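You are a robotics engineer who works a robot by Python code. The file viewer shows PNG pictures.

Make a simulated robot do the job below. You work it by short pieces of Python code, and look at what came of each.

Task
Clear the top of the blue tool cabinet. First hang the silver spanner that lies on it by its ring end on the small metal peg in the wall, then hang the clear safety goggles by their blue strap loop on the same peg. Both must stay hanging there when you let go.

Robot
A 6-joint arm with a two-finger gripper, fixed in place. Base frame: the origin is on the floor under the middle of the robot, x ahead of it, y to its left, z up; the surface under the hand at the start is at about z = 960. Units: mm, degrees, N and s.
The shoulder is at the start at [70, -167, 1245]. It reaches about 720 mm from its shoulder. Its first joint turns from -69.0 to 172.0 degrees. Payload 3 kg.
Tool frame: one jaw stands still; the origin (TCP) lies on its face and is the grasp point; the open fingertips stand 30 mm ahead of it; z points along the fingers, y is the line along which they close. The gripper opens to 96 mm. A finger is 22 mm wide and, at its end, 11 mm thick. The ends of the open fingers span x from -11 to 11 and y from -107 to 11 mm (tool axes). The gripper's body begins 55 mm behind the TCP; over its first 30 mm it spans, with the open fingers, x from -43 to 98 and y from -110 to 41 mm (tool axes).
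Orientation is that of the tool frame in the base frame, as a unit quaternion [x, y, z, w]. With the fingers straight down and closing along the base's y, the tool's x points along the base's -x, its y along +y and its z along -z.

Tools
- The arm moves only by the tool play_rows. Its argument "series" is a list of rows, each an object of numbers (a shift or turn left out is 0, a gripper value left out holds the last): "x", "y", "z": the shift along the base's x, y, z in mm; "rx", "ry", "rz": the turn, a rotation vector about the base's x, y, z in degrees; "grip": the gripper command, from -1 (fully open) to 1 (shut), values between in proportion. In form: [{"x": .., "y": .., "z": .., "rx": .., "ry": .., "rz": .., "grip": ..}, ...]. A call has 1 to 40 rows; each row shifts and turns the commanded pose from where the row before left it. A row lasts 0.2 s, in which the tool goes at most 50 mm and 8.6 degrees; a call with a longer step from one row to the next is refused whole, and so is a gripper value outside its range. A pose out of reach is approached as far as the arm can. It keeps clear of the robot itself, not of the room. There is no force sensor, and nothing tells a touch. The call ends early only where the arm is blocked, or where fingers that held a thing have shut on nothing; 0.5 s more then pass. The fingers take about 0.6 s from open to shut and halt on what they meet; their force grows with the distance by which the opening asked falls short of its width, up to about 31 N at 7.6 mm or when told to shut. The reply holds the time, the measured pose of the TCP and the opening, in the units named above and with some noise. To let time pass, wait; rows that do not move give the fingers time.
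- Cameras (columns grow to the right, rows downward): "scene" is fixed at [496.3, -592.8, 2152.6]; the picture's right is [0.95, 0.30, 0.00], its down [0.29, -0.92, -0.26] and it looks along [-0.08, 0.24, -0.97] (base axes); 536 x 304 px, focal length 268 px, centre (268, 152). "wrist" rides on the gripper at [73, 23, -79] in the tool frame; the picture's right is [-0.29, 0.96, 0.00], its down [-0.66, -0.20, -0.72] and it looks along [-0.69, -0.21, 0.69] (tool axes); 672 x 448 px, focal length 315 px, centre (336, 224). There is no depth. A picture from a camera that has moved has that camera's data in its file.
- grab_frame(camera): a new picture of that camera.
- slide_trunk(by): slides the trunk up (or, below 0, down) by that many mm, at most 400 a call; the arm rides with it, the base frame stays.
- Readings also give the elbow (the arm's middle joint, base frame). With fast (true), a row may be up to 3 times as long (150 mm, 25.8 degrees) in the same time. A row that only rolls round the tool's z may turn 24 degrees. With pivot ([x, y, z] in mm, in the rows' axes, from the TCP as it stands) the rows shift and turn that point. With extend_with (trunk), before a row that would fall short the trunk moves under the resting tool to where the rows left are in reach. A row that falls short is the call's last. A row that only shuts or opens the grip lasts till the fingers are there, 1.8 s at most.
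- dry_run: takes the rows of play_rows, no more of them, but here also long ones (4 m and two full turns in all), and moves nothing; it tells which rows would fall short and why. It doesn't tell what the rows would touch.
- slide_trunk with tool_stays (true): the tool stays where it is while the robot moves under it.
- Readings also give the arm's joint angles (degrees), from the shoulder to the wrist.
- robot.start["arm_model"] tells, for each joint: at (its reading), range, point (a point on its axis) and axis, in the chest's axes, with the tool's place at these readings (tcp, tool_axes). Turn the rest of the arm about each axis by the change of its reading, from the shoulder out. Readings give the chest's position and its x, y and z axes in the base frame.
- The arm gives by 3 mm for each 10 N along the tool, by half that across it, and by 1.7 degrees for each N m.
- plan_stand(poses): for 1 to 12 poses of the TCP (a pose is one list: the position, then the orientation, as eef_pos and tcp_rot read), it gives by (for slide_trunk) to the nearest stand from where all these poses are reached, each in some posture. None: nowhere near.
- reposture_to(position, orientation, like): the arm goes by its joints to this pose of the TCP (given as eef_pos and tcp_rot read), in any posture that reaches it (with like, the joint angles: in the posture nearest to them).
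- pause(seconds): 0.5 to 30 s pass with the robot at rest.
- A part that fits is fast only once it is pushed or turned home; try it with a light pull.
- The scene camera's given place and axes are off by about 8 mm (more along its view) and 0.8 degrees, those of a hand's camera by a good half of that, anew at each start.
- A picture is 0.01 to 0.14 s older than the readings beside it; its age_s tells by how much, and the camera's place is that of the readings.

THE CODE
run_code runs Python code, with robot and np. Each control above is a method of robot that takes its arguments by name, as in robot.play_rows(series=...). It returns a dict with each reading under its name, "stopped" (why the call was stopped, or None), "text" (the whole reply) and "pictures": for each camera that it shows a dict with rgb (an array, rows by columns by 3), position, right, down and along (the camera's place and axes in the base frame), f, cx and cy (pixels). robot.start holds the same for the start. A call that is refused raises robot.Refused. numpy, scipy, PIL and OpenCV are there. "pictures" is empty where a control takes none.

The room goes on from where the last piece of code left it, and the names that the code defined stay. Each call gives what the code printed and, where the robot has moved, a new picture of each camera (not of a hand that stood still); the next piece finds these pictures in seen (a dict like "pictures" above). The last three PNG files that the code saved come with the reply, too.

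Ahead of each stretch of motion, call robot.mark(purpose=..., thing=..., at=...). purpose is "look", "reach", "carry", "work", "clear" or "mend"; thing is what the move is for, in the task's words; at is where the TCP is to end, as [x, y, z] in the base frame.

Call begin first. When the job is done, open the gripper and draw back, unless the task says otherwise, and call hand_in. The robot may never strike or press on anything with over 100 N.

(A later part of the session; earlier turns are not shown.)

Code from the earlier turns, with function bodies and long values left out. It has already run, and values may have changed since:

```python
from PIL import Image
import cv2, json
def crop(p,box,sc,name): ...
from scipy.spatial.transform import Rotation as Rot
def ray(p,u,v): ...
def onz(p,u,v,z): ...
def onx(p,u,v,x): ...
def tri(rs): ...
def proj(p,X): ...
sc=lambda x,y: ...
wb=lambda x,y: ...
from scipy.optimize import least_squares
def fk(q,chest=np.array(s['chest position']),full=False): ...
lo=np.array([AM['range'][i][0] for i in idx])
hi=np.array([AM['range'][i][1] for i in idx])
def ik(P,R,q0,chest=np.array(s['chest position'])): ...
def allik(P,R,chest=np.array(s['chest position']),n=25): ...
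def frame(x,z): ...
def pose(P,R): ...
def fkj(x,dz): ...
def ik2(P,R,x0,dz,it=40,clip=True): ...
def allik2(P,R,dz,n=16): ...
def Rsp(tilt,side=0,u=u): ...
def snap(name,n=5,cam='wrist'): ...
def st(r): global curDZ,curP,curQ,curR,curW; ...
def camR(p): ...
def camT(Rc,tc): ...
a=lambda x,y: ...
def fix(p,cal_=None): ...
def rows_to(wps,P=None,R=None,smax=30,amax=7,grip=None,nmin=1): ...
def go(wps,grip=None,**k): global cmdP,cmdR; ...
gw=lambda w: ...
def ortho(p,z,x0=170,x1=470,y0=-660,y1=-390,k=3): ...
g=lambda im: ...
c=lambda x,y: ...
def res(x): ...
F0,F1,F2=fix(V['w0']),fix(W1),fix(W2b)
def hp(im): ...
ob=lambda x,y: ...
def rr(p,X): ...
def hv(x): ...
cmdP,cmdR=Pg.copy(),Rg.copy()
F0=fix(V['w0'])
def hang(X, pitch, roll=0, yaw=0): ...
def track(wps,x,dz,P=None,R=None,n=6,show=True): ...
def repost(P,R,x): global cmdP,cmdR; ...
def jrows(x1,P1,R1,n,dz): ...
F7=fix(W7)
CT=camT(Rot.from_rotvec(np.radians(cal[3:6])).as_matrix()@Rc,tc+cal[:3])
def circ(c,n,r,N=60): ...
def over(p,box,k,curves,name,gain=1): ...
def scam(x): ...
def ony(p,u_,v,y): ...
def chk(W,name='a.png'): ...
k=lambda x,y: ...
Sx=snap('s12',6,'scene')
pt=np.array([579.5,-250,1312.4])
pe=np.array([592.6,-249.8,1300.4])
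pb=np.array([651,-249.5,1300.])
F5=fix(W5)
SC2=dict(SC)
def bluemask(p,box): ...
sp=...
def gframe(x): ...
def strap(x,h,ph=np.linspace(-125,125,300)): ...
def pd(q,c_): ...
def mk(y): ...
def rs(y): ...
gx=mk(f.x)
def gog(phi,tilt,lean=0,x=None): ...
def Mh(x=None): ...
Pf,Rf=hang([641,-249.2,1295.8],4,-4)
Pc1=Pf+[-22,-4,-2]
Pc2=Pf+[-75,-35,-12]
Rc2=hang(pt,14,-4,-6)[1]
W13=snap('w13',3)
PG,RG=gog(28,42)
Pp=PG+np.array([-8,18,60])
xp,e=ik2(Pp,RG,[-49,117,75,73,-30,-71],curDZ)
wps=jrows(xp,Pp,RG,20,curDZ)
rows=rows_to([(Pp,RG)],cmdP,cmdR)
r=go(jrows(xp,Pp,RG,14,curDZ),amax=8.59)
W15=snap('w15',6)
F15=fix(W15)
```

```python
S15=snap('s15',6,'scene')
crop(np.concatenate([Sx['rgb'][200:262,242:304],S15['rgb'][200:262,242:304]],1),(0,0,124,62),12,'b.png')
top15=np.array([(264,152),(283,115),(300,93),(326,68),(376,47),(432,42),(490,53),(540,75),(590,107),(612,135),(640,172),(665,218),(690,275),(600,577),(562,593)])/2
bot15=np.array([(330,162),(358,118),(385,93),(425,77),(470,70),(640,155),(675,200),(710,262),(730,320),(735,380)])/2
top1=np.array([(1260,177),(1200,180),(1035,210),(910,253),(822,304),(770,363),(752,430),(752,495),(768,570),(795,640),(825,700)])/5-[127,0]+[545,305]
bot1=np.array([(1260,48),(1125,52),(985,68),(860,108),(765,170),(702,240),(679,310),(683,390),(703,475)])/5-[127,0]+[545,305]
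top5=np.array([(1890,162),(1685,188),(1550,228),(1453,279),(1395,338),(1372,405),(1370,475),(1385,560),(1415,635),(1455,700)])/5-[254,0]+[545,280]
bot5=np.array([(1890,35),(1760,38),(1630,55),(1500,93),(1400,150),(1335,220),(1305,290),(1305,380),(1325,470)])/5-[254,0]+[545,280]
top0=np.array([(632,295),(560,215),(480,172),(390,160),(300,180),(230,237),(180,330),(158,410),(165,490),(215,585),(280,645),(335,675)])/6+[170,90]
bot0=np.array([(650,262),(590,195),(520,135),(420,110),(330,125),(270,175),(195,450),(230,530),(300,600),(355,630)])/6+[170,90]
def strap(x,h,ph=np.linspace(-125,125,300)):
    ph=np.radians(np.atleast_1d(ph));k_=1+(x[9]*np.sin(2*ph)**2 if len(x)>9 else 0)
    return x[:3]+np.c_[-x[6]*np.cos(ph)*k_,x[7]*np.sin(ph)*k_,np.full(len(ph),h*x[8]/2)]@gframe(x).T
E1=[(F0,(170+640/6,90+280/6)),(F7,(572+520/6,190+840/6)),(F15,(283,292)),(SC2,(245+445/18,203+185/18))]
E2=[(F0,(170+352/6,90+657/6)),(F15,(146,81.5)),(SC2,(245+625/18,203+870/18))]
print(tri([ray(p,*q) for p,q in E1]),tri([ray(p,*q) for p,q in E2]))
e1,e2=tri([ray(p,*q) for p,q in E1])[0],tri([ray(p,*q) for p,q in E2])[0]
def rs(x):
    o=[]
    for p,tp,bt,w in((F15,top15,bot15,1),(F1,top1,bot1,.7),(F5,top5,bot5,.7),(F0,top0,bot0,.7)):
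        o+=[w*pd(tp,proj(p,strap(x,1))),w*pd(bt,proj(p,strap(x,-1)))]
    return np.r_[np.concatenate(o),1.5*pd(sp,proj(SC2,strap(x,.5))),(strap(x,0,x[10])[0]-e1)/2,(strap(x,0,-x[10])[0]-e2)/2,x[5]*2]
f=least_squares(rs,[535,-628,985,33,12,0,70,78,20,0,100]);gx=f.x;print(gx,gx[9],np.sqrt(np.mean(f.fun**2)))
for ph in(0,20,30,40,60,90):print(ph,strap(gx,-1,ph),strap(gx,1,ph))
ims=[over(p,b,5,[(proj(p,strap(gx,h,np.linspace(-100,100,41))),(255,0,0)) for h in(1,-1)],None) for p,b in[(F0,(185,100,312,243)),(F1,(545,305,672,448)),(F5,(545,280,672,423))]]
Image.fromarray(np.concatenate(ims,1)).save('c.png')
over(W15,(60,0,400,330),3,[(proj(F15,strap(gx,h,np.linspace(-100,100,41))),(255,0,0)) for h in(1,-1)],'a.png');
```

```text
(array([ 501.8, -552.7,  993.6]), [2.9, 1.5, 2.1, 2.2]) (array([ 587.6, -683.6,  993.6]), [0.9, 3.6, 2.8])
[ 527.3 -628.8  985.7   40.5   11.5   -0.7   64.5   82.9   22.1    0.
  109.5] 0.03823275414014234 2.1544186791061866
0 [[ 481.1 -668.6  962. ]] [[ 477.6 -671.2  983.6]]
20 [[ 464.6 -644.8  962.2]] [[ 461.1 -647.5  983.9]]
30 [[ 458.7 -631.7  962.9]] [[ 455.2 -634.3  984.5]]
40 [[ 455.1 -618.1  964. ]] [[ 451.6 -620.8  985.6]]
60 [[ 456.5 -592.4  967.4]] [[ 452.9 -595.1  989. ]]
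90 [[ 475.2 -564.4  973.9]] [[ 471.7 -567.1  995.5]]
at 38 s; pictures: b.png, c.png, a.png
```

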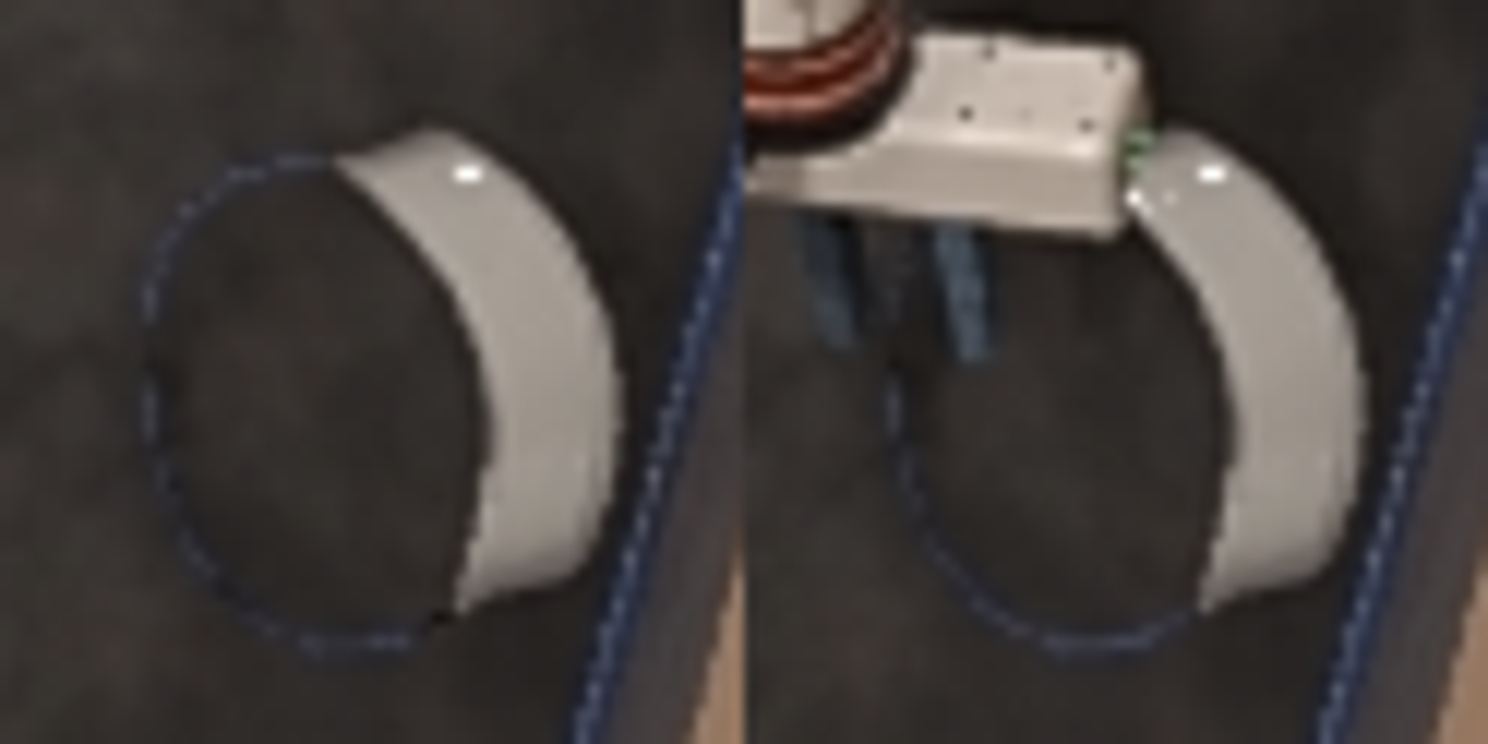

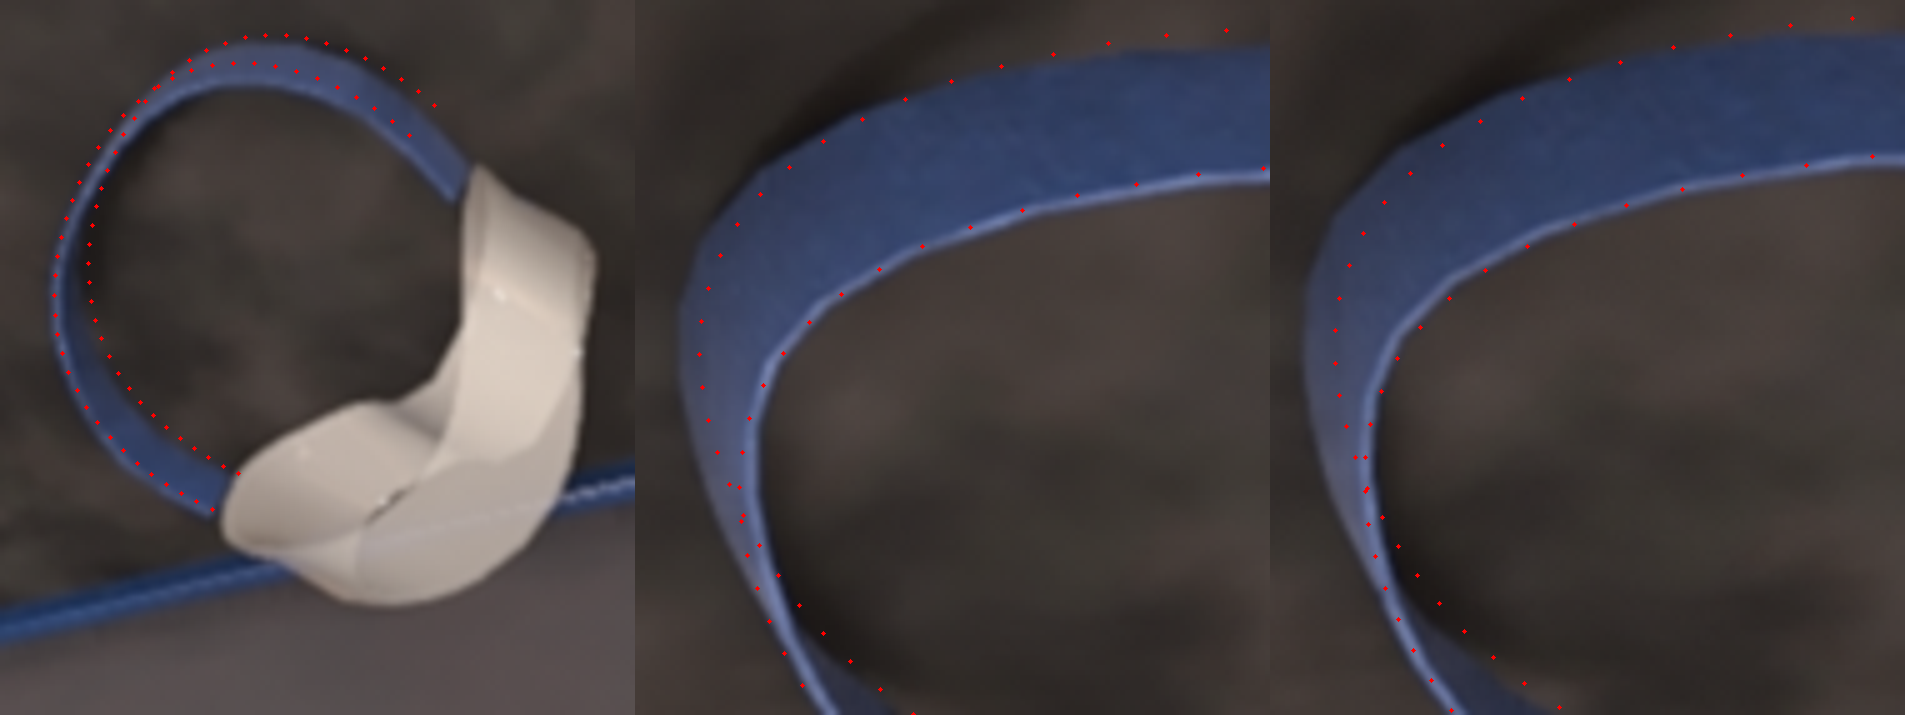

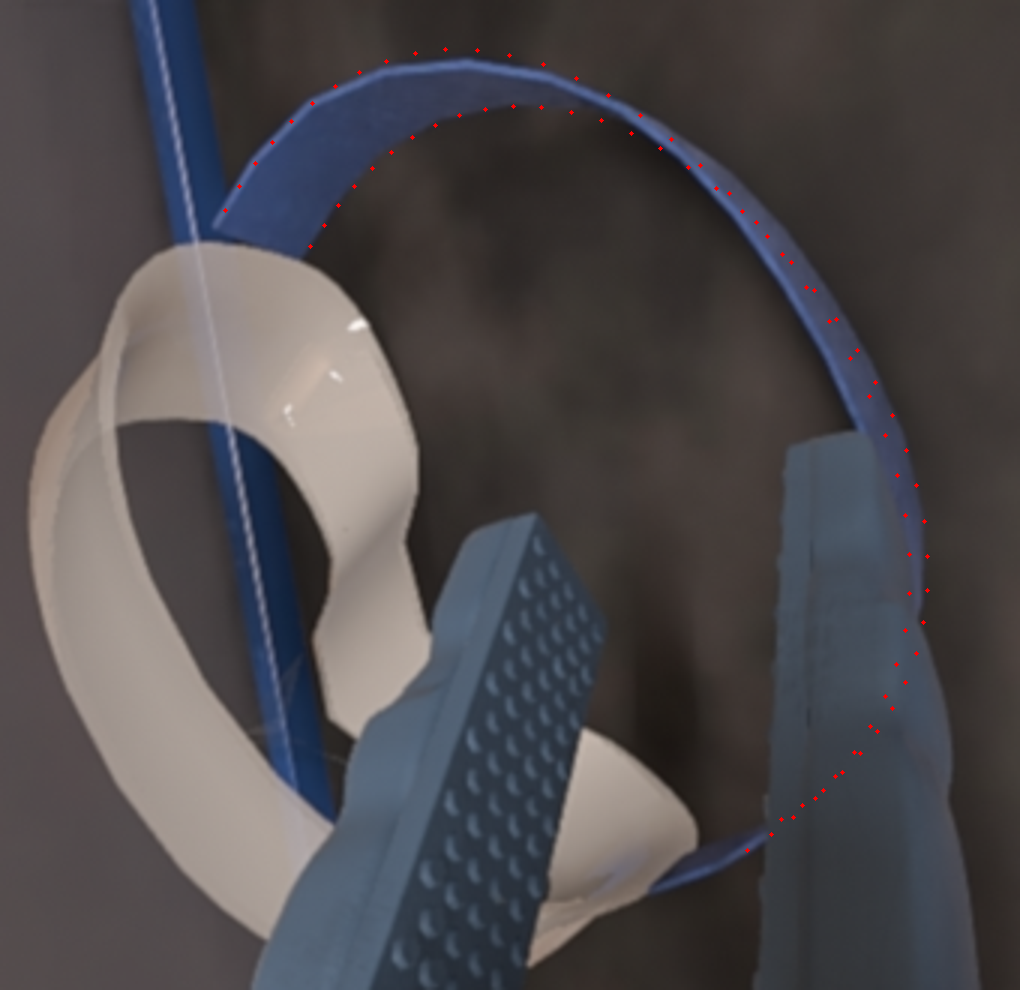

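```python
def strap(x,h,ph=np.linspace(-125,125,300)):
    ph=np.radians(np.atleast_1d(ph));k_=1+x[9]*np.sin(2*ph)**2;c_=np.cos(ph)
    return x[:3]+np.c_[-x[6]*c_*k_,x[7]*np.sin(ph)*k_,h*x[8]/2-x[11]*c_-x[12]*c_**2]@gframe(x).T
f=least_squares(rs,[535,-628,990,33,2,0,70,78,20,0,100,15,0]);gx=f.x;print(gx,gx[9],np.sqrt(np.mean(f.fun**2)))
for ph in(0,20,30,40,60,90):print(ph,strap(gx,-1,ph),strap(gx,1,ph))
ims=[over(p,b,5,[(proj(p,strap(gx,h,np.linspace(-100,100,41))),(255,0,0)) for h in(1,-1)],None) for p,b in[(F0,(185,100,312,243)),(F1,(545,305,672,448)),(F5,(545,280,672,423))]]
Image.fromarray(np.concatenate(ims,1)).save('c.png')
over(W15,(60,0,400,330),3,[(proj(F15,strap(gx,h,np.linspace(-100,100,41))),(255,0,0)) for h in(1,-1)],'a.png');
```

```text
[ 525.4 -628.5  988.5   31.4    1.8    0.4   61.2   81.1   22.     0.
  110.3   15.3    9.6] 0.029765351778302515 1.0445715703141674
0 [[ 474.1 -659.6  950.7]] [[ 473.6 -660.1  972.7]]
20 [[ 461.9 -634.2  953. ]] [[ 461.4 -634.6  975. ]]
30 [[ 458.4 -620.7  955.6]] [[ 457.8 -621.2  977.7]]
40 [[ 457.  -607.3  959. ]] [[ 456.5 -607.8  981. ]]
60 [[ 461.8 -583.1  966.9]] [[ 461.3 -583.6  989. ]]
90 [[ 483.5 -559.1  978. ]] [[ 482.9 -559.6 1000. ]]
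at 38 s; pictures: c.png, a.png
```

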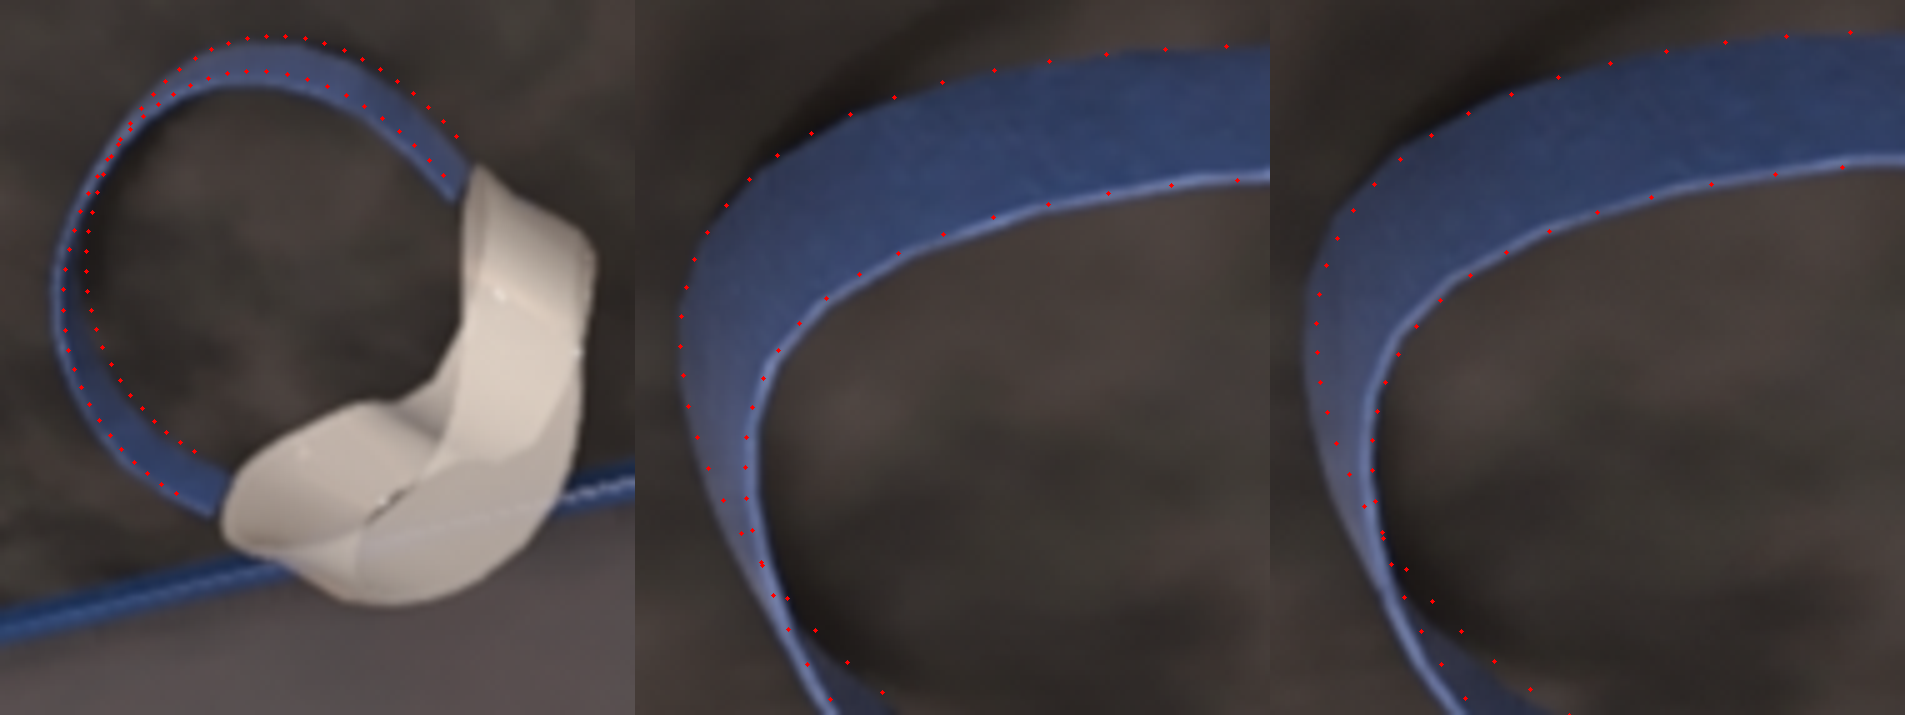

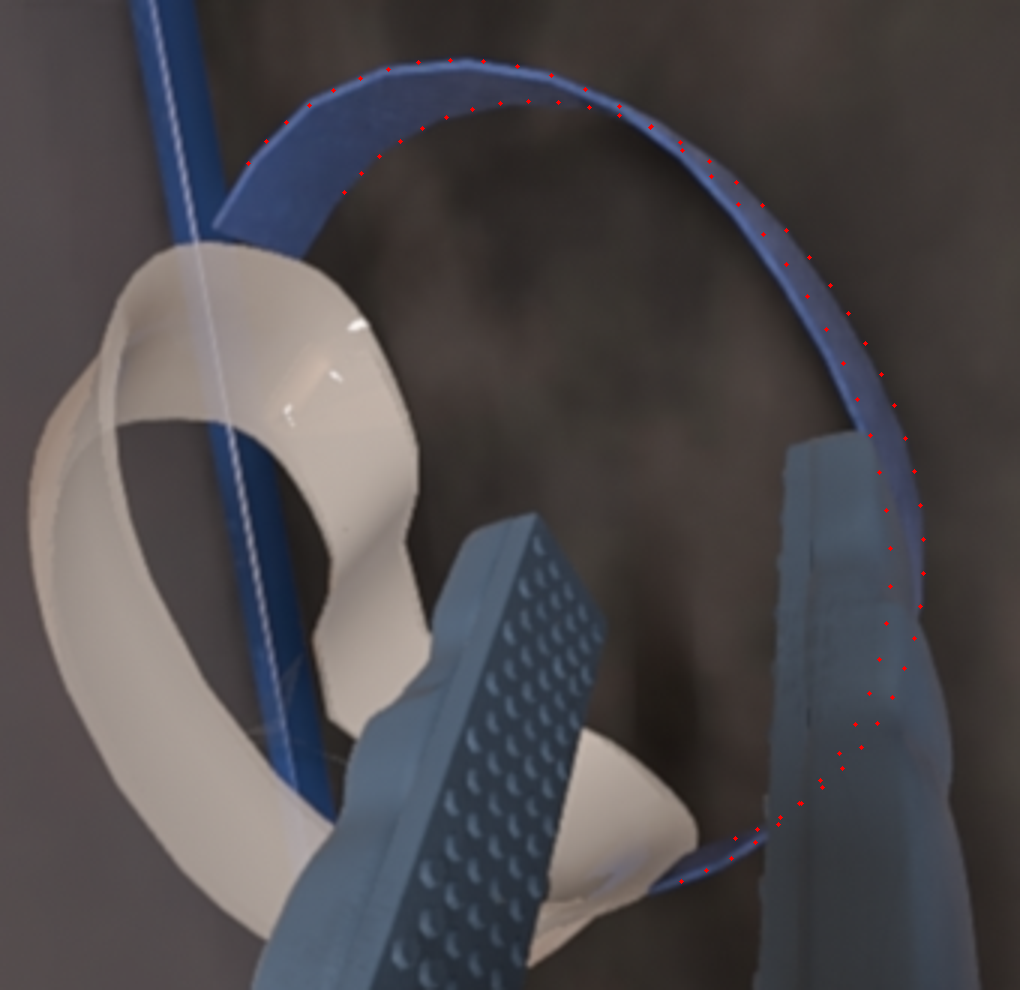

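```python
f=least_squares(lambda x:np.r_[rs(x),(strap(x,-1,0)[0,2]-959)*3],gx);gx=f.x;print(gx,np.sqrt(np.mean(f.fun**2)))
for ph in(0,20,30,40):print(ph,strap(gx,-1,ph),strap(gx,1,ph))
def gog(phi,tilt,gap=1.5):
    n=gframe(gx)[:,2];p0=strap(gx,-1,phi)[0];tan=strap(gx,-1,phi-1)[0]-strap(gx,-1,phi+1)[0];tan-=n*(tan@n);tan/=np.linalg.norm(tan);a=np.radians(tilt)
    R=frame(tan,-n*np.cos(a)+tan*np.sin(a));p0=p0+n*(961.5-p0[2])
    return p0-R@np.array([-11,-gap,30]),R
for phi,tilt in((25,34),(25,38),(25,42),(30,38)):
    P,R=gog(phi,tilt);x,e=ik2(P,R,curQ,curDZ);Mt=Rot.from_euler('y',-6,degrees=True).as_matrix()@Mh();Ph=np.array([604,-250,1304])+Mt@(P-strap(gx,0,0)[0])
    print(phi,tilt,P,x,round(e,1),round(np.linalg.svd(fkj(x,curDZ)[2])[1][-1]),'|',allik2(Ph,Mt@R,curDZ,30))
    print('  body',P+R@[-43,41,-55],P+R@[-43,-60,-55],P+R@[-43,-110,-55],P+R@[0,-110,-55])
```

```text
[ 523.1 -629.6  987.9   34.7    2.3   -0.2   60.2   81.4   21.5    0.
  112.3   16.2    0.4] 1.3157813253440775
0 [[ 474.5 -663.2  958.2]] [[ 473.8 -663.7  979.6]]
20 [[ 461.  -638.4  959.2]] [[ 460.3 -638.8  980.7]]
30 [[ 456.7 -625.2  960.6]] [[ 456.  -625.6  982. ]]
40 [[ 454.6 -611.9  962.4]] [[ 453.9 -612.3  983.9]]
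25 34 [ 453.7 -625.7  992.5] [-56.8 127.5  65.8 102.2 -33.7 -98.2] 0.0 24 | [[-27, 133, 99, 98, 53, 128], [45, 42, 73, -68, 46, -139], [42, 49, 99, 95, -38, 75], [-30, 136, 72, -98, -56, -21]]
  body [ 393.6 -575.4 1013. ] [ 489.7 -544.6 1017. ] [ 537.3 -529.3 1019. ] [ 547.4 -563.8 1042.7]
25 38 [ 453.1 -623.6  991.9] [-53.8 124.   72.   84.4 -34.4 -84.4] 0.0 31 | [[-30, 133, 94, 92, 58, 133], [48, 40, 68, -64, 52, -144], [44, 50, 94, 105, -42, 65], [-34, 137, 66, -99, -62, -18]]
  body [ 392.8 -571.9 1007.7] [ 488.9 -541.1 1011.7] [ 536.4 -525.9 1013.7] [ 545.9 -558.7 1039.9]
25 42 [ 452.4 -621.6  991.2] [-52.3 121.3  75.9  70.4 -36.3 -73.7] 0.0 39 | [[-34, 134, 89, 88, 64, 138], [51, 39, 62, -62, 57, -149], [47, 49, 88, 112, -47, 58], [-38, 138, 61, -99, -68, -15]]
  body [ 392.  -568.9 1002.2] [ 488.1 -538.1 1006.2] [ 535.7 -522.8 1008.2] [ 544.4 -553.8 1036.7]
30 38 [ 451.9 -616.6  991.9] [-54.2 125.7  72.7  85.3 -37.3 -79.8] 0.1 33 | [[-32, 133, 94, 94, 61, 135], [47, 40, 67, -60, 50, -145], [43, 51, 93, 110, -39, 64], [-36, 136, 66, -96, -64, -17]]
  body [ 395.6 -560.6 1008. ] [ 493.8 -537.1 1011.9] [ 542.4 -525.5 1013.9] [ 549.3 -559.  1039.9]
at 38 s; pictures: none, as the robot has not moved
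```

```python
PG,RG=gog(24,36.5,7)
wps=[(PG+[-3,4,28],RG,16),(PG,RG,10)]
track(wps,curQ,curDZ)
t=robot.dry_run(series=rows_to(wps,cmdP,cmdR))['text'];print(t)
if t.startswith('every'):
    robot.mark(purpose='reach',thing='safety goggles (blue strap loop)',at=PG.tolist())
    r=go(wps,grip=gw(24));W16=snap('w16',6);F16=fix(W16)
    over(W16,(60,0,420,400),3,[(proj(F16,strap(gx,h,np.linspace(-100,100,41))),(255,0,0) if h>0 else (0,255,0)) for h in(1,-1)],'a.png');
```

```text
[ 445.4 -623.5 1019.9] [-45. 121.  75.  85. -40. -92.] err 0.0 sv 33
[ 448.4 -627.5  991.9] [-53. 123.  71.  88. -34. -90.] err 0.1 sv 29
every row is in reach
None P [ 448.3 -626.8  991.7] q [-51.2 122.2  72.8  85.4 -35.2 -88.1] w 23.9 dz -43.5 t 39.6
err [-0.1  0.7 -0.2] [ 0.2 -0.2 -0. ]
at 40 s; pictures: scene, wrist, a.png
```

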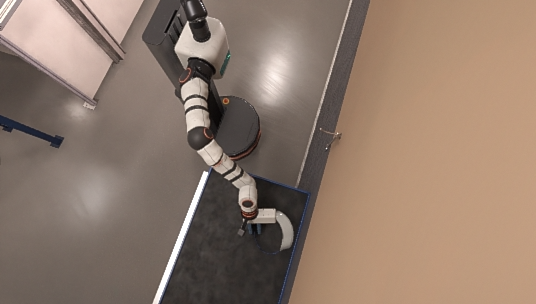

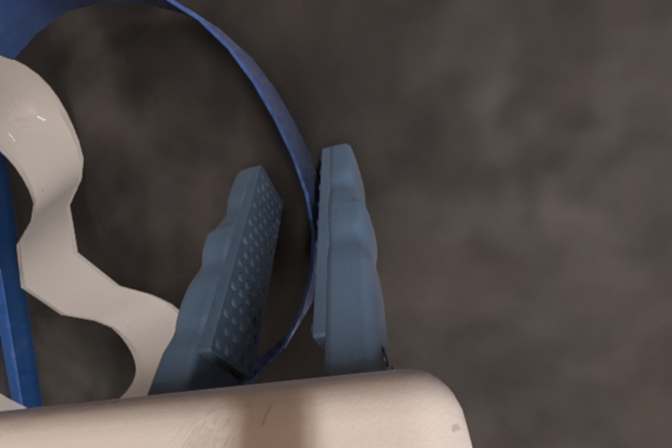

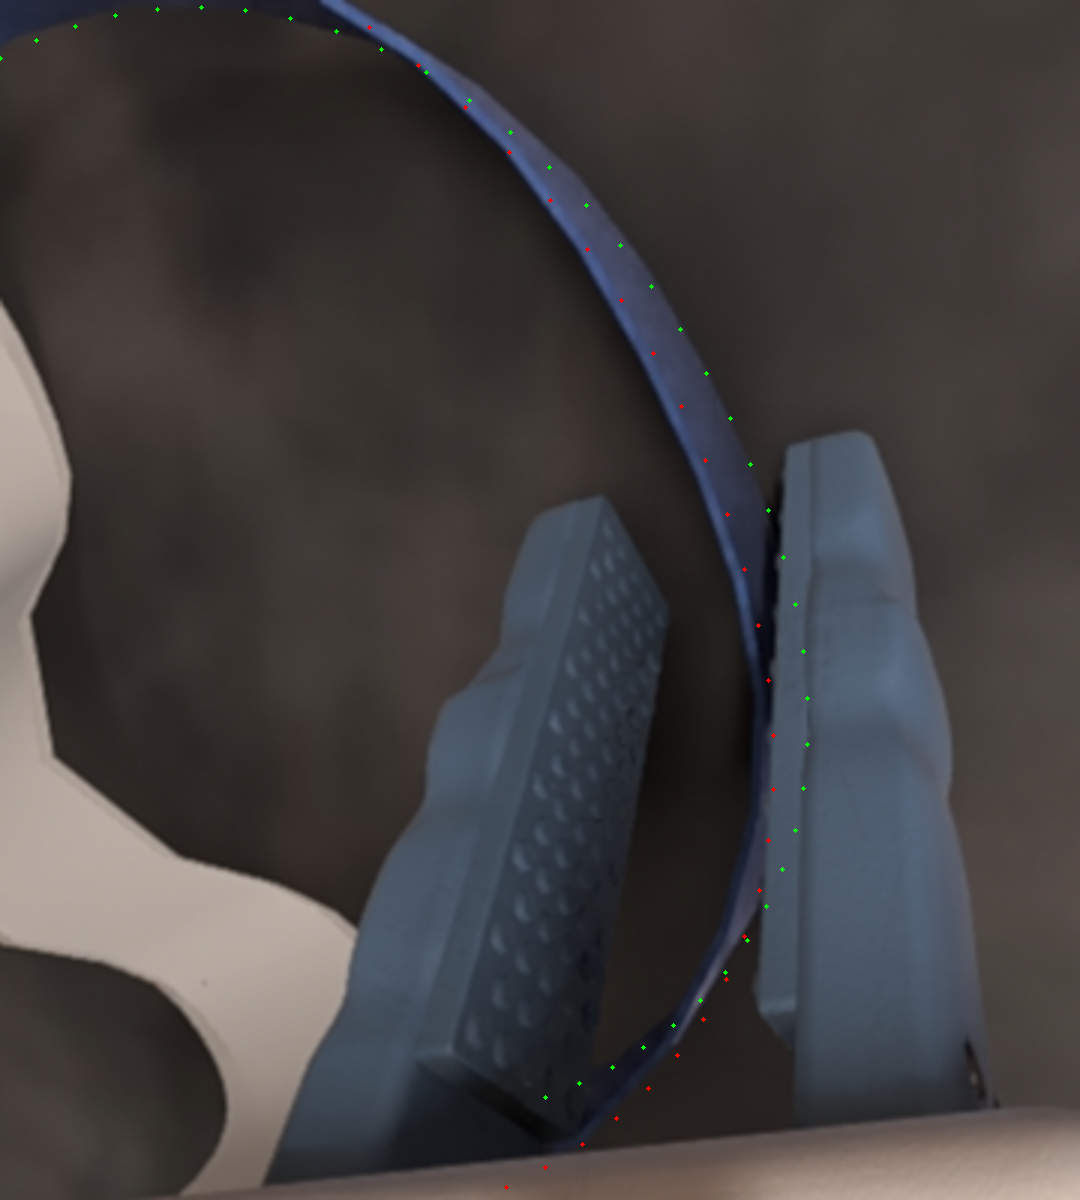

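```python
PG2=PG-6.3*RG[:,1]+[0,0,-.7]
rows=rows_to([(PG2,RG,4)],cmdP,cmdR,grip=gw(14))+[dict(x=0),dict(grip=1)]
r=robot.play_rows(series=rows);st(r);cmdP=PG2.copy();print(curP-PG2)
W17=snap('w17',4);F17=fix(W17);Image.fromarray(W17['rgb']).save('a.png')
PL=PG2+[-14,16,60];track([(PL,RG)],curQ,curDZ)
if r['stopped'] is None and curW<8:
    robot.mark(purpose='carry',thing='safety goggles',at=[580,-290,1300])
    r=go([(PG2+[-2,2,16],RG,8),(PL,RG,17)]);W18=snap('w18',4);F18=fix(W18)
```

```text
None P [ 453.1 -624.7  992. ] q [-53.1 124.3  71.4  88.7 -34.5 -89.1] w 5.5 dz -43.5 t 40.8
[-1.3  0.8  0.5]
[ 440.4 -609.5 1051.5] [-33. 117.  81.  80. -49. -92.] err 0.1 sv 30
None P [ 439.6 -609.6 1052. ] q [-31.7 116.1  82.5  78.4 -50.6 -91.6] w 5.5 dz -43.5 t 42.5
err [-0.8 -0.1  0.5] [0.2 0.1 0. ]
at 42 s; pictures: scene, wrist, a.png
```

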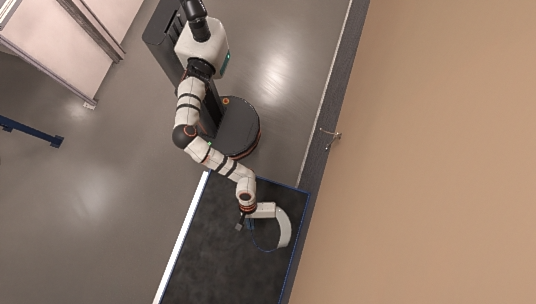

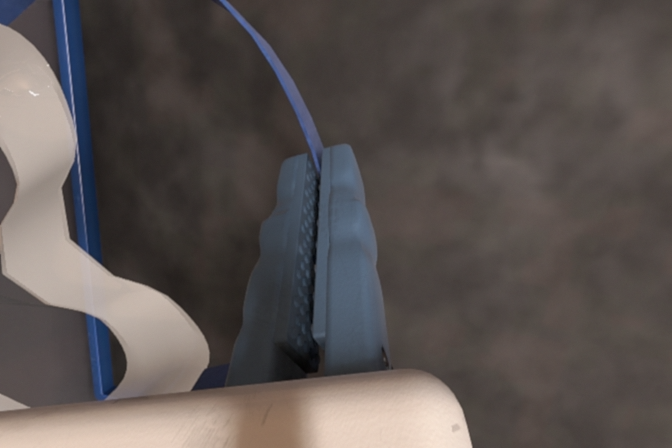

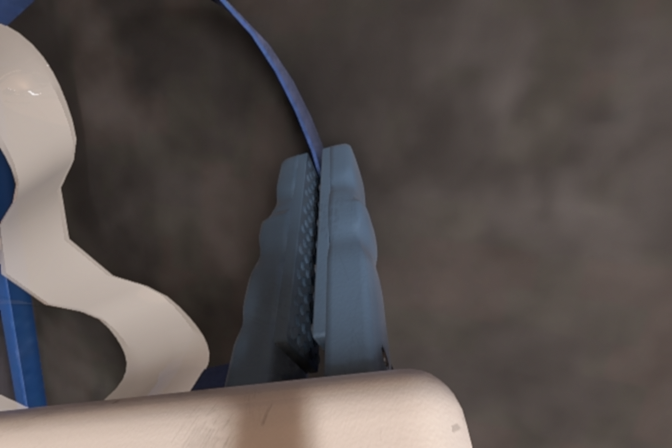

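```python
k16=lambda x,y:(60+x/3,y/3)
top16=np.array([k16(*q) for q in((335,3),(420,62),(507,145),(585,255),(650,360),(697,465),(738,580),(760,690),(757,800),(725,920),(678,1030),(585,1135))])
bot16=np.array([k16(*q) for q in((20,35),(100,13),(200,8),(300,15),(480,90),(580,180),(660,295),(725,410),(768,510))])
gx0=gx.copy()
f=least_squares(lambda x:np.r_[rs(x),(strap(x,-1,0)[0,2]-959)*3,pd(top16,proj(F16,strap(x,1))),pd(bot16,proj(F16,strap(x,-1)))],gx);gx=f.x;print(gx)
toT=lambda X:(np.atleast_2d(X)-F16['P'])@F16['R']
BP=toT([onz(F16,*q,z) for q,z in(((20,283),980),((63,316),970),((78,252),980),((120,285),970),((71,205),970),((113,327),962))])
B18=np.array([(3,272),(48,305),(68,238),(113,276),(62,187),(102,319)])
top18=np.array([(219,0),(252,37),(277,77),(299,120),(315,163)]);bot18=np.array([(268,43),(293,80),(313,120)])
piv=np.array([-5,-2,20.]);nTg=F16['R'].T@np.array([0,0,1.])
def mv(X,y):return (X-piv)@Rot.from_rotvec(np.radians(y[3:])).as_matrix().T+piv+y[:3]
def r2(y):return np.r_[(proj(CT,mv(BP,y))-B18).ravel()/2,pd(top18,proj(CT,mv(toT(strap(gx,1)),y))),pd(bot18,proj(CT,mv(toT(strap(gx,-1)),y))),y[:3]@nTg,(y[3:]-nTg*(y[3:]@nTg))/1.5]
f=least_squares(r2,np.r_[0,5,0,-8*nTg]);gy=f.x;print(gy,gy[3:]@nTg,f.fun)
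sT_=lambda h,ph=np.linspace(-110,110,45):mv(toT(strap(gx,h,ph)),gy)
GT=Rot.from_rotvec(np.radians(gy[3:])).as_matrix()@F16['R'].T@Rot.from_euler('z',33.5,degrees=True).as_matrix()
apT=sT_(0,0)[0];print(apT)
outl=[(445,185),(595,135),(720,215),(830,370),(880,550),(850,730),(800,820),(635,865),(690,580)]
body=np.array([np.r_[onz(SC2,245+a_/18,203+b_/18,1005)[:2],z] for a_,b_ in outl for z in(959,1030)]);bodyT=mv(toT(body),gy)
print(((bodyT-apT)@GT).min(0),((bodyT-apT)@GT).max(0))
over(W18,(0,0,672,448),2,[(proj(CT,sT_(1)),(255,0,0)),(proj(CT,sT_(-1)),(0,255,0)),(proj(CT,mv(BP,gy)),(255,255,0)),(proj(CT,apT),(255,255,255))],'a.png')
def hg(X,tilt=0,roll=0,yaw=0):
    R=Rot.from_euler('xyz',[roll,-tilt,yaw],degrees=True).as_matrix()@np.c_[[0,0,-1.],[0,-1,0],[-1,0,0]]@GT.T
    return np.array(X)-R@apT,R
for X,ti,ya in(([545,-250,1342],0,0),([545,-250,1342],0,-10),([608,-250,1335],4,0),([608,-250,1306],6,0)):
    P,R=hg(X,ti,0,ya);print(P,allik2(P,R,curDZ,30),'body maxx',(P+bodyT@R.T)[:,0].max().round(),[proj(CT,R.T@(Y-P)) for Y in(pt,pe,pb)])
```

```text
[ 523.6 -629.3  987.9   32.3   -0.4    0.    59.9   81.    20.9    0.
  111.6   19.8    0.2]
[ 3.7  6.4 -0.5  0.3  0.9  3. ] -2.2851163856240153 [-0.2 -1.3  0.4  0.3  0.4 -0.2  0.  -1.1 -0.4  0.2  0.5 -0.5  0.   0.1
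  1.4  1.1  0.4  2.5  1.2  0.3  2.3  1.1  0.5  0.8]
[21.3 -3.7 41.2]
[ 83.9 -83.8  -9.2] [158.7  73.8  61.8]
[ 523.4 -290.9 1336.8] [[0, 108, 107, 50, 21, 158], [45, 56, 84, -70, 50, -119], [39, 68, 110, 99, -38, 91], [-4, 128, 86, -129, -38, -1]] body maxx 554.0 [array([272.8, 149.8]), array([263.5, 159.7]), array([294.3, 158.2])]
[ 516.6 -286.6 1336.8] [[38, 65, 95, -80, 37, -103], [12, 115, 119, 127, 8, 91], [30, 72, 120, 69, -30, 120], [6, 123, 98, -129, -19, -5]] body maxx 569.0 [array([266.9, 138.9]), array([256. , 146.1]), array([282. , 135.1])]
[ 586.8 -290.9 1328.3] [[-24, 135, 94, 90, 48, 137], [56, 41, 67, -78, 55, -133], [53, 44, 94, 87, -51, 78], [-28, 140, 67, -105, -53, -11]] body maxx 628.0 [array([219.6, 133.3]), array([209. , 152.3]), array([263.6, 156.3])]
[ 587.1 -290.9 1298.5] [[-28, 134, 96, 94, 52, 130], [49, 41, 69, -72, 51, -141], [46, 47, 96, 93, -44, 72], [-31, 138, 68, -101, -56, -20]] body maxx 634.0 [array([305.1,  84.9]), array([280.4, 112. ]), array([308.4, 132.1])]
at 42 s; pictures: a.png
```

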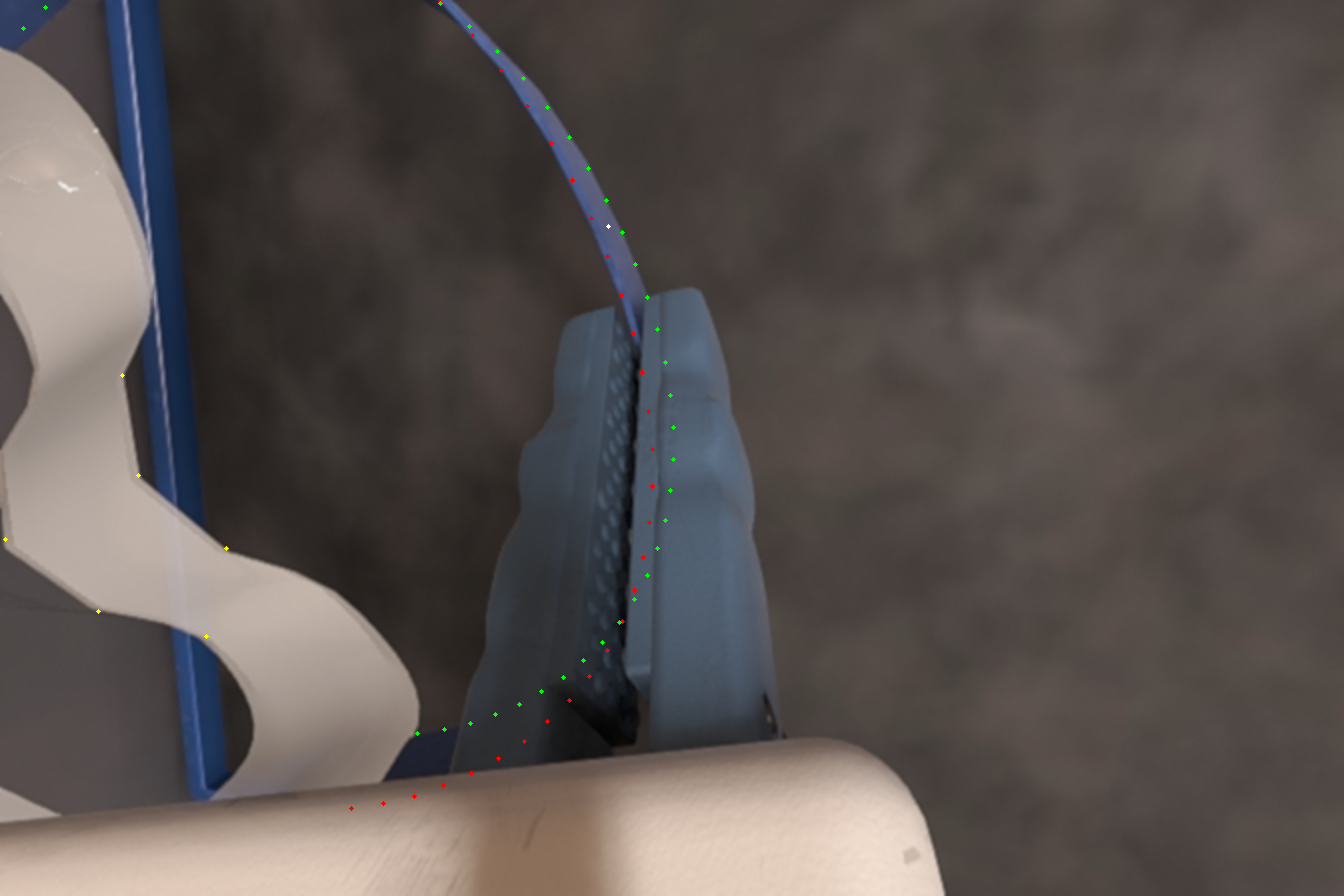

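```python
objT=np.r_[bodyT,sT_(1,np.linspace(-110,110,9)),sT_(-1,np.linspace(-110,110,9))]
handT=np.array([[x_,y_,-55] for x_ in(-43,98) for y_ in(-110,41)]+[[0,0,30]])
Pa,Ra=hg([540,-252,1342],0,0,0)
def segd(X,a_,b_):
    d=b_-a_;t=np.clip((X-a_)@d/(d@d),0,1);return np.linalg.norm(X-a_-np.outer(t,d),axis=1).min()
def showpath(qs):
    L=0;A=0;pp=None
    for i,q in enumerate(qs):
        p,R,J,ps=fkj(q,curDZ);X=p+objT@R.T;H=p+handT@R.T
        if pp is not None:L+=np.linalg.norm(p-pp[0]);A+=np.degrees(Rot.from_matrix(R@pp[1].T).magnitude())
        pp=(p,R)
        if i%2==0:print(p.round(),'f',(R@GT)[:,0],'maxx',X[:,0].max().round(),H[:,0].max().round(),'minz',X[:,2].min().round(),'peg',round(segd(X,pt,pb)),'arm',round(segd(X,ps[2],ps[4])),'sv',round(np.linalg.svd(J)[1][-1]*np.sign(np.linalg.det(J))))
    print('len',round(L),'turn',round(A))
for x in allik2(Pa,Ra,curDZ,30):
    if x[1]>90:print(x);showpath(np.linspace(curQ,x,21))
```

```text
[2, 104, 107, 40, 20, 165]
[ 438. -606. 1054.] f [0.9 0.5 0. ] maxx 611.0 554.0 minz 1022.0 peg 349 arm 149 sv 39
[ 470. -590. 1070.] f [0.9 0.3 0.4] maxx 636.0 555.0 minz 1040.0 peg 323 arm 149 sv 40
[ 499. -569. 1090.] f [0.7 0.  0.7] maxx 636.0 566.0 minz 1060.0 peg 312 arm 149 sv 40
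[ 524. -543. 1115.] f [ 0.4 -0.3  0.8] maxx 619.0 559.0 minz 1074.0 peg 309 arm 149 sv 39
[ 544. -513. 1143.] f [ 0.2 -0.6  0.8] maxx 602.0 568.0 minz 1084.0 peg 285 arm 149 sv 35
[ 558. -480. 1175.] f [-0.  -0.9  0.5] maxx 603.0 585.0 minz 1089.0 peg 255 arm 149 sv 27
[ 566. -443. 1208.] f [-0.1 -1.   0.1] maxx 620.0 594.0 minz 1085.0 peg 219 arm 149 sv 17
[ 565. -405. 1242.] f [-0.1 -0.9 -0.3] maxx 633.0 594.0 minz 1078.0 peg 169 arm 149 sv 6
[ 557. -367. 1275.] f [ 0.  -0.7 -0.7] maxx 630.0 586.0 minz 1098.0 peg 103 arm 149 sv -4
[ 541. -328. 1307.] f [ 0.1 -0.4 -0.9] maxx 604.0 568.0 minz 1134.0 peg 29 arm 149 sv -13
[ 518. -290. 1336.] f [ 0. -0. -1.] maxx 550.0 542.0 minz 1182.0 peg 41 arm 149 sv -19
len 477 turn 252
[-2, 126, 88, -132, -37, 1]
[ 438. -606. 1054.] f [0.9 0.5 0. ] maxx 611.0 554.0 minz 1022.0 peg 349 arm 149 sv 39
[ 475. -619. 1127.] f [ 0.8  0.6 -0. ] maxx 651.0 576.0 minz 1084.0 peg 310 arm 149 sv 51
[ 509. -608. 1204.] f [ 0.7  0.7 -0.1] maxx 682.0 587.0 minz 1150.0 peg 258 arm 149 sv 65
[ 534. -575. 1275.] f [ 0.7  0.7 -0.2] maxx 699.0 584.0 minz 1213.0 peg 200 arm 149 sv 74
[ 550. -525. 1335.] f [ 0.6  0.8 -0.3] maxx 699.0 585.0 minz 1263.0 peg 136 arm 149 sv 68
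[ 556. -465. 1376.] f [ 0.5  0.8 -0.4] maxx 683.0 581.0 minz 1294.0 peg 76 arm 149 sv 61
[ 554. -404. 1397.] f [ 0.3  0.8 -0.6] maxx 656.0 579.0 minz 1303.0 peg 27 arm 149 sv 55
[ 546. -350. 1398.] f [ 0.2  0.6 -0.7] maxx 624.0 571.0 minz 1288.0 peg 13 arm 149 sv 53
[ 535. -311. 1383.] f [ 0.1  0.5 -0.9] maxx 593.0 560.0 minz 1254.0 peg 47 arm 149 sv 54
[ 526. -290. 1359.] f [ 0.1  0.2 -1. ] maxx 566.0 550.0 minz 1216.0 peg 65 arm 149 sv 55
[ 518. -290. 1333.] f [-0.  0. -1.] maxx 550.0 543.0 minz 1180.0 peg 39 arm 149 sv 49
len 627 turn 170
at 42 s; pictures: none, as the robot has not moved
```

```python
xa,e=ik2(Pa,Ra,[-2,126,88,-132,-37,1],curDZ)
def qpath(y,n,x1=None):
    x1=xa if x1 is None else x1
    t=np.linspace(0,1,n+1)[:,None];return curQ+(x1-curQ)*t+np.sin(np.pi*t)*y[:6]+np.sin(2*np.pi*t)*y[6:12]+np.sin(3*np.pi*t)*y[12:]
def cost(y):
    qs=qpath(y,20);o=[];pp=None
    for q in qs:
        p,R,J,ps=fkj(q,curDZ);X=p+objT@R.T
        o+=[4*max(0,X[:,0].max()-611),4*max(0,40-segd(X,pt,pb)),4*max(0,1020-X[:,2].min()),3*max(0,36-np.linalg.svd(J)[1][-1]*np.sign(np.linalg.det(J))),10*np.maximum(0,q-hi+6).sum(),10*np.maximum(0,lo+6-q).sum()]
        if pp is not None:o+=list(p-pp[0])+list(200*cv2.Rodrigues(R@pp[1].T)[0].ravel())+list(1.2*(q-pp[2]))
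        pp=(p,R,q)
    return np.array(o)
f=least_squares(cost,np.zeros(18),diff_step=None,max_nfev=60);ya=f.x;print(ya);showpath(qpath(ya,20))
def qrows(qs,P1,R1):
    pa,Ra_,_,_=fkj(qs[0],curDZ);pb_,Rb,_,_=fkj(qs[-1],curDZ);w=[]
    for q,t in zip(qs[1:],np.linspace(0,1,len(qs))[1:]):
        p,R,_,_=fkj(q,curDZ);rv=(1-t)*Rot.from_matrix(cmdR@Ra_.T).as_rotvec()+t*Rot.from_matrix(R1@Rb.T).as_rotvec()
        w.append((p+(1-t)*(cmdP-pa)+t*(P1-pb_),Rot.from_rotvec(rv).as_matrix()@R,500))
    return w
wps=qrows(qpath(ya,26),Pa,Ra);rows=rows_to(wps,cmdP,cmdR,amax=50);print(qpath(ya,10).round())
print(max(np.linalg.norm([q['rx'],q['ry'],q['rz']]) for q in rows),robot.dry_run(series=rows_to(wps+[hg([606,-252,1335],3),hg([606,-252,1306],6)],cmdP,cmdR,amax=50))['text'])
```

```text
[  9.  -15.4   4.2   6.2  -8.9   6.1   7.4  -5.    0.5  -3.1  -5.8  -0.9
  -2.    1.5  -1.6  -0.5  -1.1   1.2]
[ 438. -606. 1054.] f [0.9 0.5 0. ] maxx 611.0 554.0 minz 1022.0 peg 349 arm 149 sv 39
[ 440. -639. 1118.] f [0.9 0.4 0.1] maxx 612.0 536.0 minz 1084.0 peg 343 arm 149 sv 45
[ 445. -650. 1184.] f [0.9 0.4 0.2] maxx 612.0 534.0 minz 1154.0 peg 325 arm 149 sv 45
[ 458. -634. 1250.] f [0.8 0.5 0.3] maxx 612.0 538.0 minz 1222.0 peg 288 arm 149 sv 44
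[ 476. -594. 1313.] f [0.7 0.7 0.3] maxx 610.0 540.0 minz 1286.0 peg 233 arm 149 sv 44
[ 496. -534. 1361.] f [0.5 0.8 0.1] maxx 610.0 540.0 minz 1328.0 peg 167 arm 149 sv 46
[ 520. -461. 1383.] f [ 0.4  0.9 -0.1] maxx 613.0 543.0 minz 1333.0 peg 95 arm 149 sv 52
[ 539. -388. 1378.] f [ 0.2  0.9 -0.5] maxx 610.0 564.0 minz 1295.0 peg 28 arm 149 sv 55
[ 544. -330. 1359.] f [ 0.1  0.7 -0.7] maxx 594.0 570.0 minz 1250.0 peg 41 arm 149 sv 53
[ 534. -297. 1343.] f [-0.   0.4 -0.9] maxx 569.0 559.0 minz 1210.0 peg 53 arm 149 sv 55
[ 518. -293. 1337.] f [-0.  0. -1.] maxx 550.0 543.0 minz 1183.0 peg 42 arm 149 sv 49
len 640 turn 194
[[ -32.  116.   82.   78.  -51.  -92.]
 [ -23.  111.   83.   57.  -56.  -80.]
 [ -15.  106.   85.   37.  -60.  -69.]
 [  -9.  102.   87.   17.  -60.  -59.]
 [  -6.  102.   90.   -1.  -56.  -50.]
 [  -6.  104.   91.  -20.  -52.  -40.]
 [  -8.  109.   90.  -40.  -47.  -30.]
 [ -11.  116.   89.  -61.  -43.  -21.]
 [ -11.  121.   87.  -84.  -40.  -12.]
 [  -8.  124.   87. -108.  -38.   -5.]
 [  -2.  126.   88. -132.  -37.    1.]]
8.5608812648656 every row is in reach
at 42 s; pictures: scene, wrist
```

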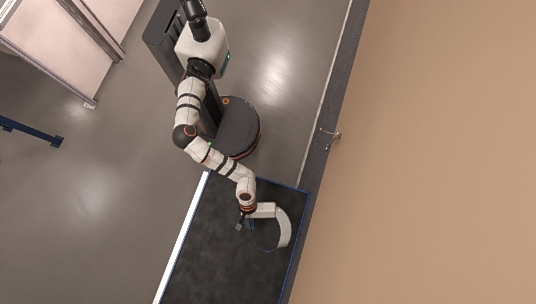

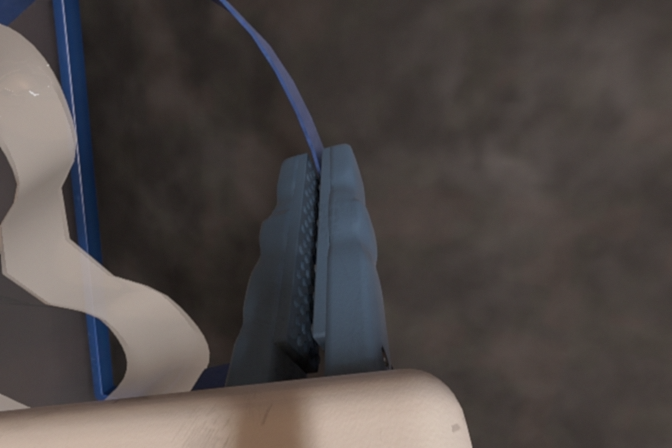

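```python
from scipy.spatial import ConvexHull
HE=ConvexHull(objT).equations
pegP=np.r_[np.linspace(pt,pe,3),np.linspace(pe,pb,5),np.linspace([640,-250,1290],[640,-250,1130],6)]
def pegd(p,R):return (((pegP-p)@R)@HE[:,:3].T+HE[:,3]).max(1).min()
def cost(y):
    qs=qpath(y,32);o=[];pp=None
    for q in qs:
        p,R,J,ps=fkj(q,curDZ);X=p+objT@R.T
        o+=[4*max(0,X[:,0].max()-611),6*max(0,28-pegd(p,R)),4*max(0,1020-X[:,2].min()),3*max(0,34-np.linalg.svd(J)[1][-1]*np.sign(np.linalg.det(J))),10*np.maximum(0,q-hi+6).sum(),10*np.maximum(0,lo+6-q).sum()]
        if pp is not None:o+=list(p-pp[0])+list(200*cv2.Rodrigues(R@pp[1].T)[0].ravel())+list(1.2*(q-pp[2]))
        pp=(p,R,q)
    return np.array(o)
print([round(pegd(*w[:2])) for w in wps])
f=least_squares(cost,ya,max_nfev=60);ya=f.x;showpath(qpath(ya,20))
wps=qrows(qpath(ya,30),Pa,Ra);rows=rows_to(wps,cmdP,cmdR,amax=50);print([round(pegd(*w[:2])) for w in wps])
print(max(np.linalg.norm([q['rx'],q['ry'],q['rz']]) for q in rows),robot.dry_run(series=rows_to(wps+[hg([606,-252,1335],3),hg([606,-252,1306],6)],cmdP,cmdR,amax=50))['text'])
```

```text
[274, 273, 271, 269, 266, 262, 256, 248, 238, 224, 207, 187, 164, 137, 110, 81, 50, 19, -12, -10, -3, 3, 10, 17, 23, 29]
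[ 438. -606. 1054.] f [0.9 0.5 0. ] maxx 611.0 554.0 minz 1022.0 peg 349 arm 149 sv 39
[ 436. -579. 1106.] f [0.9 0.5 0. ] maxx 608.0 544.0 minz 1071.0 peg 299 arm 149 sv 41
[ 440. -543. 1171.] f [0.9 0.5 0. ] maxx 611.0 529.0 minz 1135.0 peg 229 arm 149 sv 36
[ 443. -503. 1230.] f [0.8 0.6 0.1] maxx 611.0 515.0 minz 1192.0 peg 160 arm 149 sv 34
[ 453. -465. 1277.] f [0.7 0.7 0.1] maxx 611.0 511.0 minz 1237.0 peg 107 arm 149 sv 34
[ 469. -430. 1325.] f [0.6 0.8 0. ] maxx 605.0 509.0 minz 1284.0 peg 80 arm 149 sv 35
[ 481. -392. 1372.] f [ 0.4  0.9 -0.1] maxx 583.0 505.0 minz 1322.0 peg 46 arm 149 sv 34
[ 489. -351. 1395.] f [ 0.3  0.9 -0.4] maxx 562.0 513.0 minz 1322.0 peg 38 arm 149 sv 33
[ 500. -321. 1389.] f [ 0.2  0.7 -0.6] maxx 559.0 524.0 minz 1284.0 peg 37 arm 149 sv 35
[ 511. -302. 1367.] f [ 0.1  0.4 -0.9] maxx 560.0 535.0 minz 1235.0 peg 60 arm 149 sv 39
[ 518. -293. 1337.] f [-0.  0. -1.] maxx 550.0 543.0 minz 1183.0 peg 42 arm 149 sv 49
len 535 turn 184
[261, 244, 227, 209, 192, 175, 160, 146, 136, 125, 115, 104, 93, 82, 72, 62, 53, 46, 40, 33, 25, 27, 28, 28, 28, 28, 28, 28, 29, 29]
9.164057204427007 every row is in reach
at 42 s; pictures: scene, wrist
```

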